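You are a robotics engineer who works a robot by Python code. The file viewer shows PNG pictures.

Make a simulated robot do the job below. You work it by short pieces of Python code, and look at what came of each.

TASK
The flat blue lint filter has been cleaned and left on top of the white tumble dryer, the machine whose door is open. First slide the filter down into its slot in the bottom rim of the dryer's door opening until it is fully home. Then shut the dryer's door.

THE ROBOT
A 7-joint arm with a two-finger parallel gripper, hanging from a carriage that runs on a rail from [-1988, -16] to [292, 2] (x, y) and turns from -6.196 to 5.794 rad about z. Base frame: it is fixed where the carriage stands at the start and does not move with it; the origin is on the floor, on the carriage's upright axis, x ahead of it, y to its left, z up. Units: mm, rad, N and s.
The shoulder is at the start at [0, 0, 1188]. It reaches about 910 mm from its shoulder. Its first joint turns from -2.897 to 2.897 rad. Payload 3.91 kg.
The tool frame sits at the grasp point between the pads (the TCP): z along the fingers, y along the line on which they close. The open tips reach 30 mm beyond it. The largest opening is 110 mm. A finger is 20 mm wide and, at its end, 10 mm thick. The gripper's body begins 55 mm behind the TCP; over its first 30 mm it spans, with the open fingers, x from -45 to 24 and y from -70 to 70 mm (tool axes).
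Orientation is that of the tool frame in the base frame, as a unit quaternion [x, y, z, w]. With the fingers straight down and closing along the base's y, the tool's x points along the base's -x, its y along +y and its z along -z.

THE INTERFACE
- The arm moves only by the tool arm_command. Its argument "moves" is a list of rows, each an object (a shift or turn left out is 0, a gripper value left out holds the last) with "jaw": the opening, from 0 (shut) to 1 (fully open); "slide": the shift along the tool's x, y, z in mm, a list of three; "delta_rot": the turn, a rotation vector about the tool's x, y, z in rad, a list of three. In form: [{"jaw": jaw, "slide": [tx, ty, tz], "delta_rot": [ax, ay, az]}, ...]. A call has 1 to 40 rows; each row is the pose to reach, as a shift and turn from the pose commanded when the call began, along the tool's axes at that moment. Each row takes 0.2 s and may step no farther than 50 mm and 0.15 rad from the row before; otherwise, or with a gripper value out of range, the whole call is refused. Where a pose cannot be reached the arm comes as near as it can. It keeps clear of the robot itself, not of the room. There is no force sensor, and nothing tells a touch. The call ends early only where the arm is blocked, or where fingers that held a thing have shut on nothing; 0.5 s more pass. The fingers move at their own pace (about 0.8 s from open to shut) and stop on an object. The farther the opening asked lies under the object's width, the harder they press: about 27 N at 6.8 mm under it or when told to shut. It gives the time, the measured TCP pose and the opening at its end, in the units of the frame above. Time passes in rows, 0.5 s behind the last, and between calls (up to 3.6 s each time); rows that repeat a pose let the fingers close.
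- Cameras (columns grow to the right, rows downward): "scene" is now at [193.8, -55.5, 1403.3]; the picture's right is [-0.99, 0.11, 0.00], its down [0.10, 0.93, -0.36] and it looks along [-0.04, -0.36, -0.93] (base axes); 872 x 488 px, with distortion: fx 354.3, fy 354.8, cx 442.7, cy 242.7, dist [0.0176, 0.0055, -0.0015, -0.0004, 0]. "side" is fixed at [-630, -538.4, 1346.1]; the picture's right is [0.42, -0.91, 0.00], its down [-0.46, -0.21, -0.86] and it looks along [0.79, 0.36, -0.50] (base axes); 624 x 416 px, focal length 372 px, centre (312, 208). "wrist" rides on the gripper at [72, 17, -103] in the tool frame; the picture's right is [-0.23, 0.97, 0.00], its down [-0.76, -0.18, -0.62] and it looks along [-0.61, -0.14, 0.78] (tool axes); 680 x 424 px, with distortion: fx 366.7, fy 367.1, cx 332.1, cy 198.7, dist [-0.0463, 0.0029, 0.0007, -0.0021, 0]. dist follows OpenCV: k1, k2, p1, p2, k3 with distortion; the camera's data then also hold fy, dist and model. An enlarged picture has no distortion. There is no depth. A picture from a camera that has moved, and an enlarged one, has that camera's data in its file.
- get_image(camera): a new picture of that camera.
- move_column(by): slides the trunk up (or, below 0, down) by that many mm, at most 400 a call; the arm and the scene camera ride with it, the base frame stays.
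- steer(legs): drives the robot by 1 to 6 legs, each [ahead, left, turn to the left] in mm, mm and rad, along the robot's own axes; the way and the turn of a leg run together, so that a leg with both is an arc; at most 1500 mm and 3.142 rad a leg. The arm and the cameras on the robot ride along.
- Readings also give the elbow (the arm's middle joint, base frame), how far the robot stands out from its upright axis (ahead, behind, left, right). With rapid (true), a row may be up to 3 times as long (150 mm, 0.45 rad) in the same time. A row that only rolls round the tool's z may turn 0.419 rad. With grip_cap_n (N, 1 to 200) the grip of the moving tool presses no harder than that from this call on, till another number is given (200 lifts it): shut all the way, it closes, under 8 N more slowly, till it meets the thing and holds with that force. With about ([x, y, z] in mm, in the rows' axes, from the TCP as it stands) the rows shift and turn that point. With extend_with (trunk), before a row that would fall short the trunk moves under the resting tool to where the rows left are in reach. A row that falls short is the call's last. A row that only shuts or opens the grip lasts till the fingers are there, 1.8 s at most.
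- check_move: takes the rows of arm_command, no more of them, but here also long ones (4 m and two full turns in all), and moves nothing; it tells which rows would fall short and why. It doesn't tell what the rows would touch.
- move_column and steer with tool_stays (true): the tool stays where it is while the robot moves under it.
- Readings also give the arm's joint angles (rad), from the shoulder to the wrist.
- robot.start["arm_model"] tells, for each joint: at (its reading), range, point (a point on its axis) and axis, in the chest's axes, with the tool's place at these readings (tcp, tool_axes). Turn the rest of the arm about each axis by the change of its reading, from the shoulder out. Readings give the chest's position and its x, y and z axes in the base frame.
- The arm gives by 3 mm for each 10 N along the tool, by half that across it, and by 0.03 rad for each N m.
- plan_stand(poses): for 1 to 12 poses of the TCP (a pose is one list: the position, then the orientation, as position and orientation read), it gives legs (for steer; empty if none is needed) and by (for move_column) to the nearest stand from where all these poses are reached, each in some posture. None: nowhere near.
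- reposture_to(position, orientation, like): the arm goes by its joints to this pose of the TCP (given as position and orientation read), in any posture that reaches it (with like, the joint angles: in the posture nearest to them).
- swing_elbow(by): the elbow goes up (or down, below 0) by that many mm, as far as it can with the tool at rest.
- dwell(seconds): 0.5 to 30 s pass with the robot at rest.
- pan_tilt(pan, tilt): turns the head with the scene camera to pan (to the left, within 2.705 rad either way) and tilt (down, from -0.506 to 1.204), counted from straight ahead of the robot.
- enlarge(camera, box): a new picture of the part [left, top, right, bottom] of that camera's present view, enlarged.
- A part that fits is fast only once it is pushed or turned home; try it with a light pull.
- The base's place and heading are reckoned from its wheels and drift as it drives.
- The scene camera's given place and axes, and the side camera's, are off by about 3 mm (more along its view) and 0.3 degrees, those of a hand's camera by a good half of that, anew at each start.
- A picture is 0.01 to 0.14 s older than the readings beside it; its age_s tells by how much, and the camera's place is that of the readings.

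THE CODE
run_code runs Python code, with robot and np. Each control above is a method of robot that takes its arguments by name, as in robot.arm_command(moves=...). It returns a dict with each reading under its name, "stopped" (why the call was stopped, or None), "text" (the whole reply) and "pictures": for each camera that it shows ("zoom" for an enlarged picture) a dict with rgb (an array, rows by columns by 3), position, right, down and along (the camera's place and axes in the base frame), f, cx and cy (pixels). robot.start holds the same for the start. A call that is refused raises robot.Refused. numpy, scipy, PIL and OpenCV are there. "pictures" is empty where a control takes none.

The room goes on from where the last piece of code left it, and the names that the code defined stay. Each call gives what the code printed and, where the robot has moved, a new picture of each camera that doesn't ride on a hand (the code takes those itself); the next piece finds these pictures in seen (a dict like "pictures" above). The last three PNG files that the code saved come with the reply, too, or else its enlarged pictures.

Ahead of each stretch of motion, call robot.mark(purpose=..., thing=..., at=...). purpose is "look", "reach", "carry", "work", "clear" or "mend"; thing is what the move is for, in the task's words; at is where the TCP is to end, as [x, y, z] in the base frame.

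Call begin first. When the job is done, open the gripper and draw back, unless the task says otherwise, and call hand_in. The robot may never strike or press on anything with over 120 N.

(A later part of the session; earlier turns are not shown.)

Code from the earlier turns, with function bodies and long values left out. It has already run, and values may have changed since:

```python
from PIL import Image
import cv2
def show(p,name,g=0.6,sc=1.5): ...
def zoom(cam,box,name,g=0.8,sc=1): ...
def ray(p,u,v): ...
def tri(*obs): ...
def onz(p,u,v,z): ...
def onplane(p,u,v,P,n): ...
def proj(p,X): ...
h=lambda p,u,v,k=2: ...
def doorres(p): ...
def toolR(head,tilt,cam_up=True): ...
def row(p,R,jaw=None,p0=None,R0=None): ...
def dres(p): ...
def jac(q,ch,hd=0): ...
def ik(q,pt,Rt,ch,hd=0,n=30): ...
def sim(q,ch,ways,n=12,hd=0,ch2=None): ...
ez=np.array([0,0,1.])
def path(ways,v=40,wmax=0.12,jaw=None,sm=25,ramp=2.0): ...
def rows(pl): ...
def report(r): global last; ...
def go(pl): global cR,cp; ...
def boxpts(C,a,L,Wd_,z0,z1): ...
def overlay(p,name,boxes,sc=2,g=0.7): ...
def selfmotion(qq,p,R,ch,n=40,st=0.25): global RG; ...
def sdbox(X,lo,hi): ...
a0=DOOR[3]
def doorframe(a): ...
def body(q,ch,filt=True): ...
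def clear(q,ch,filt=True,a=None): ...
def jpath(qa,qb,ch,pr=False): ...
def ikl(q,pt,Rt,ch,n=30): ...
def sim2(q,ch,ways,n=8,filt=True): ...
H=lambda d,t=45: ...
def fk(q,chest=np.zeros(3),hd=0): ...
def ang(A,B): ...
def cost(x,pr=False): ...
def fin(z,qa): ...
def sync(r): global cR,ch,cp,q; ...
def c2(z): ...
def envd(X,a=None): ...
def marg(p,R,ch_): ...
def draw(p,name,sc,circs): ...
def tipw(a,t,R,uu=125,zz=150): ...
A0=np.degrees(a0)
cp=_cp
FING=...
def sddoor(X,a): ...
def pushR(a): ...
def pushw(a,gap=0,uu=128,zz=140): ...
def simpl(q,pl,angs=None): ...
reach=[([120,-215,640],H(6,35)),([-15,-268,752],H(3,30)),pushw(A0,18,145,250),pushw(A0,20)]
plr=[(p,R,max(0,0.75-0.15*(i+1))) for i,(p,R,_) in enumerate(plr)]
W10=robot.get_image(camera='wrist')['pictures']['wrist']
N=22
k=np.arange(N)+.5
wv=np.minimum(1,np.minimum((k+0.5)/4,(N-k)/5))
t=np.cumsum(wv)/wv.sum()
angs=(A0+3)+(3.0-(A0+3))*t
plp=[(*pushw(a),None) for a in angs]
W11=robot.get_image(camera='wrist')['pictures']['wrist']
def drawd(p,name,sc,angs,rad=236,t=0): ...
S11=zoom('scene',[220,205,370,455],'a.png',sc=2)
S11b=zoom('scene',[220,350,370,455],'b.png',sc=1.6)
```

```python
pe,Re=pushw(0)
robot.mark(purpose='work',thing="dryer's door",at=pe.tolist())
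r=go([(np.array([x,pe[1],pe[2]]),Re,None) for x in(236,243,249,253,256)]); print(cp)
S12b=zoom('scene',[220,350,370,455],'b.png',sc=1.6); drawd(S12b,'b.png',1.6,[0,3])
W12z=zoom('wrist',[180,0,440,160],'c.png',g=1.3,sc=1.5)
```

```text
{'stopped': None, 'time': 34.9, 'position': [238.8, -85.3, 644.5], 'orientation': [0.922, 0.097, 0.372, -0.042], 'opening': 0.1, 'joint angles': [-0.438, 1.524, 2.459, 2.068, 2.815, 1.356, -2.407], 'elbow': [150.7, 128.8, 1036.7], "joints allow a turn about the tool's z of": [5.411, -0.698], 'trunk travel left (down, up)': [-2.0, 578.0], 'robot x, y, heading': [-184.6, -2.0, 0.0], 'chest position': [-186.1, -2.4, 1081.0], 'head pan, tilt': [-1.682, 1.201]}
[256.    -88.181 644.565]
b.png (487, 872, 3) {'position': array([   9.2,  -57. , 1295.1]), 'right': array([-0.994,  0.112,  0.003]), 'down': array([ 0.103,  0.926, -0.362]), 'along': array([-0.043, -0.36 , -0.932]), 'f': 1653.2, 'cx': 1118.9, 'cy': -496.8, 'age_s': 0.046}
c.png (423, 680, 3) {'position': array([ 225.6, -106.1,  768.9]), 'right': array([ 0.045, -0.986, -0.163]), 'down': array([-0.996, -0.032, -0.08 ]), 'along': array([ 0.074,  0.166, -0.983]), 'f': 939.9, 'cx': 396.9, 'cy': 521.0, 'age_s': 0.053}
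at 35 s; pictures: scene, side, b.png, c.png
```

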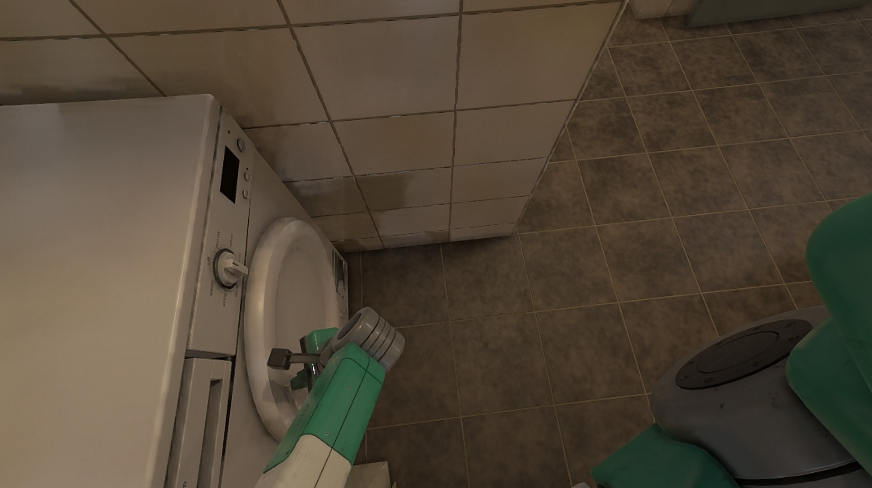

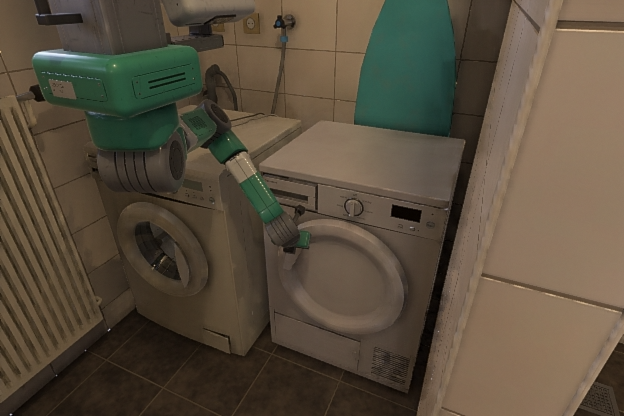

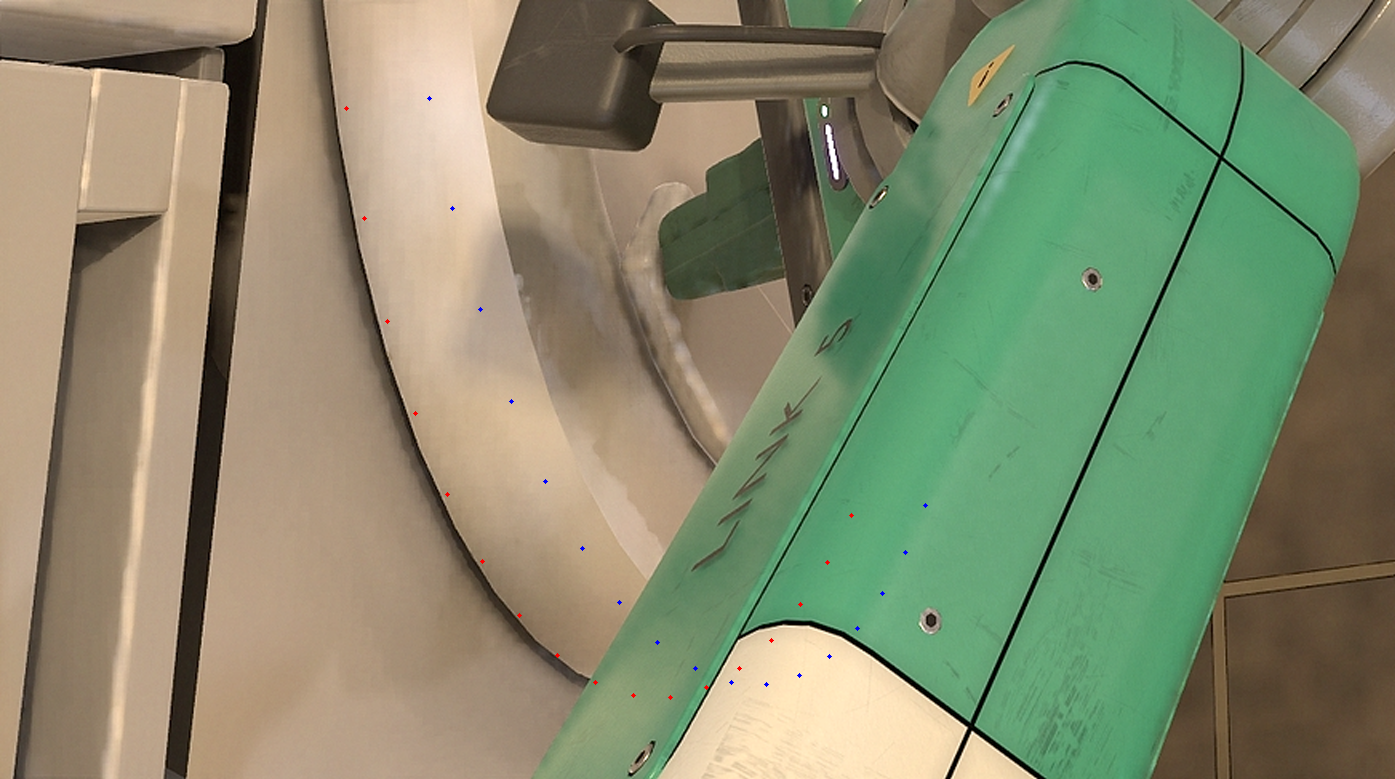

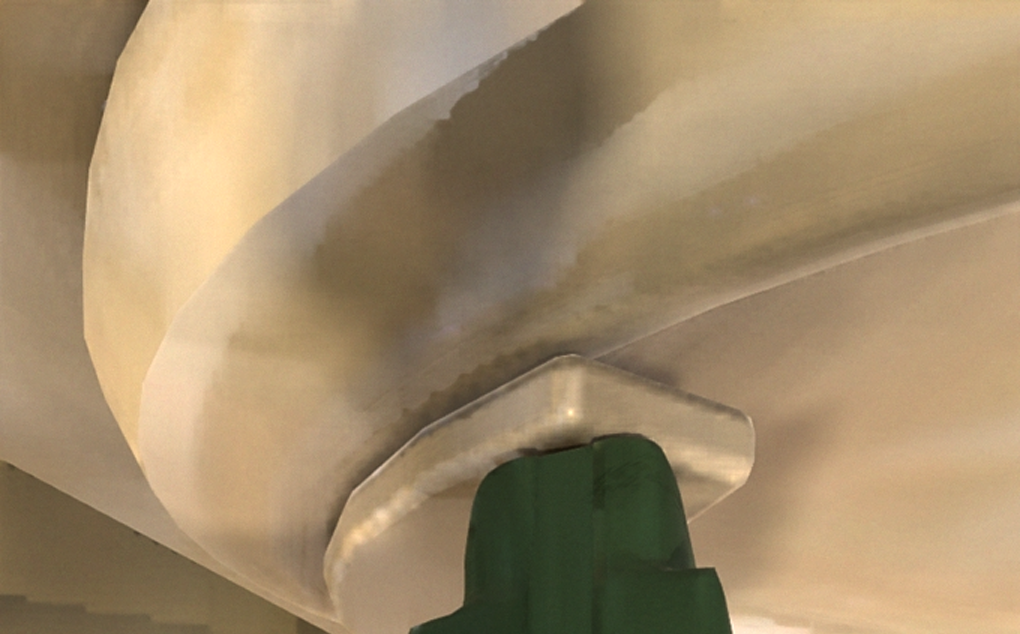

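```python
end=np.array([125,-125,660.])
pl=path([(end,H(12,40))],v=30)
pl=[(p,R,None if i<2 else 1.0) for i,(p,R,_) in enumerate(pl)]
print(robot.check_move(moves=rows(pl))['text'])
robot.mark(purpose='clear',thing="dryer's door",at=end.tolist())
r=go(pl)
S13=zoom('scene',[220,205,370,455],'a.png',sc=1.6); drawd(S13,'a.png',1.6,[0,3])
Z13=zoom('side',[240,160,480,416],'b.png',sc=2)
```

```text
every row is in reach
{'stopped': None, 'time': 36.8, 'position': [123.3, -125.0, 660.7], 'orientation': [0.934, 0.098, 0.342, -0.035], 'opening': 109.7, 'joint angles': [-0.356, 1.421, 2.45, 2.32, 2.787, 1.66, -2.529], 'elbow': [151.1, 100.9, 997.3], "joints allow a turn about the tool's z of": [5.76, -0.524], 'trunk travel left (down, up)': [-2.0, 578.0], 'robot x, y, heading': [-184.4, -2.0, 0.0], 'chest position': [-180.5, -0.9, 1079.2], 'head pan, tilt': [-1.682, 1.201]}
a.png (487, 872, 3) {'position': array([  12.7,  -57.4, 1294.6]), 'right': array([-0.994,  0.112, -0.   ]), 'down': array([ 0.104,  0.926, -0.362]), 'along': array([-0.04 , -0.36 , -0.932]), 'f': 695.0, 'cx': 723.1, 'cy': 73.6, 'age_s': 0.04}
b.png (416, 624, 3) {'position': array([-630. , -538.4, 1346.1]), 'right': array([ 0.415, -0.91 ,  0.   ]), 'down': array([-0.459, -0.209, -0.864]), 'along': array([ 0.786,  0.359, -0.504]), 'f': 605.0, 'cx': 234.0, 'cy': 78.0, 'age_s': 0.081}
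at 37 s; pictures: scene, side, a.png, b.png
```

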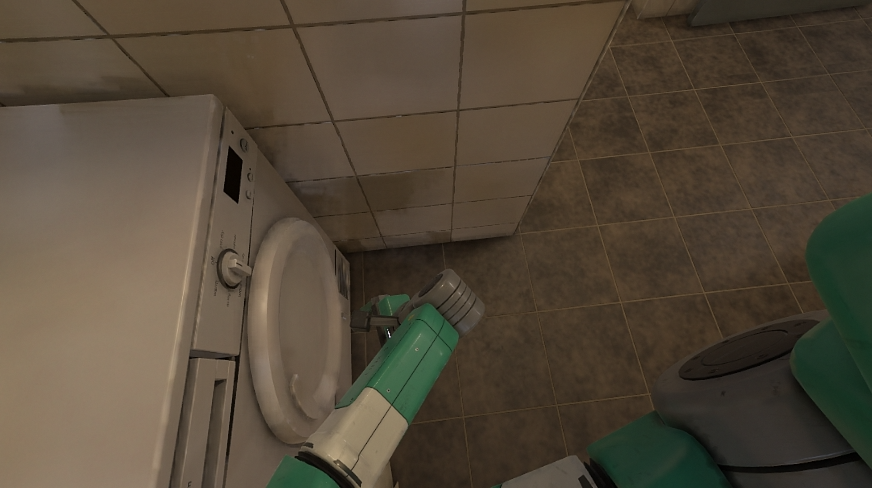

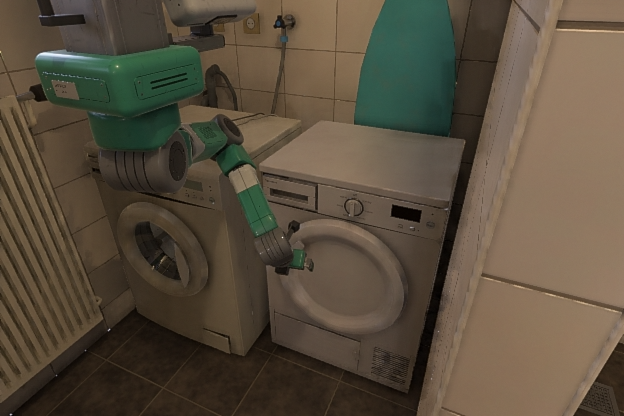

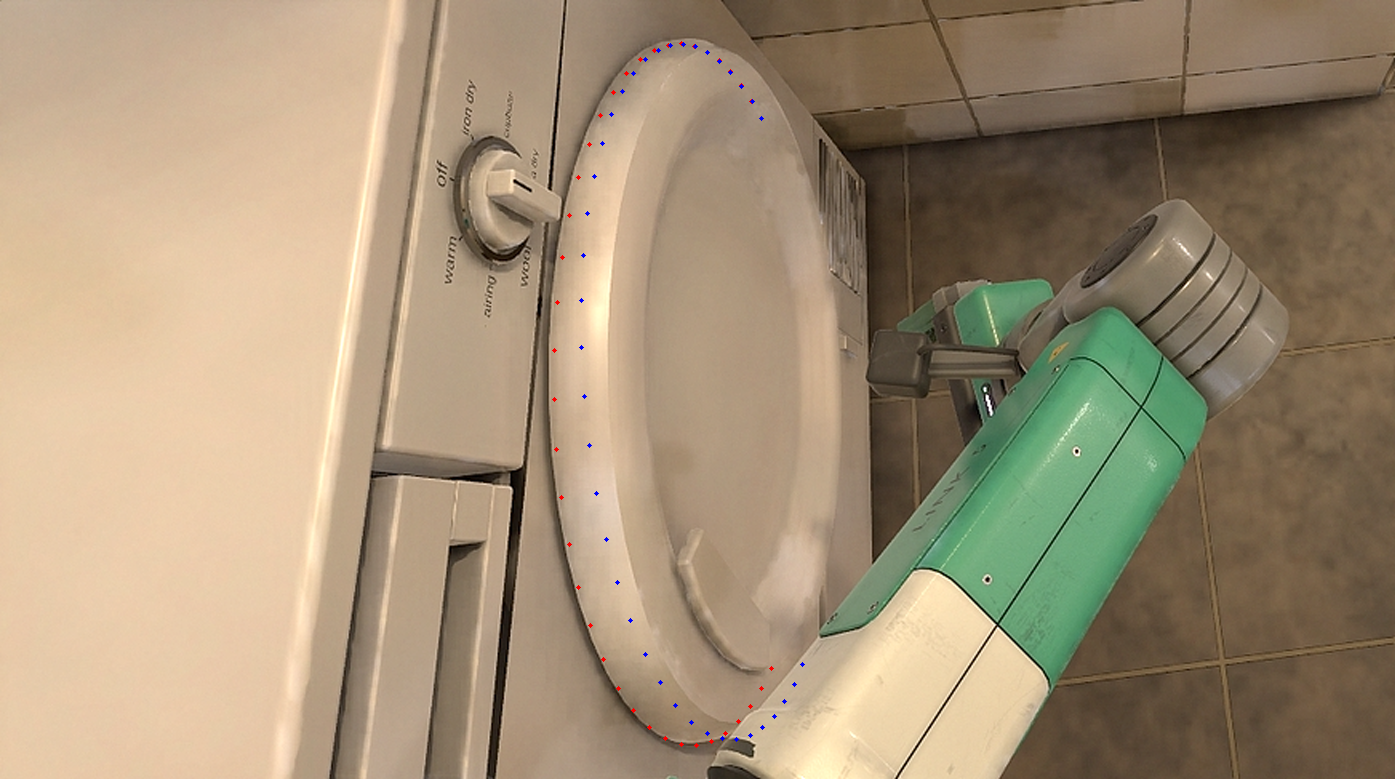

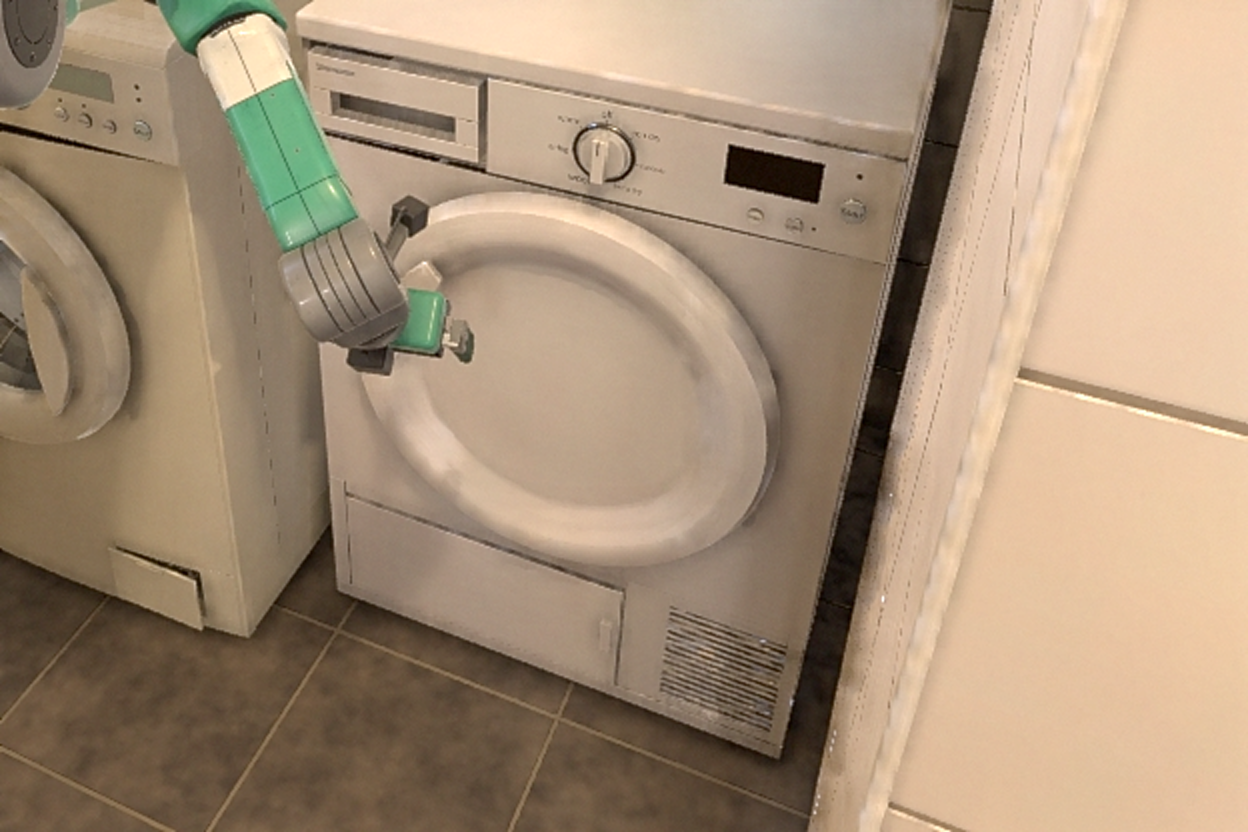

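Request:
hand_in()

```text
Handed in.
```

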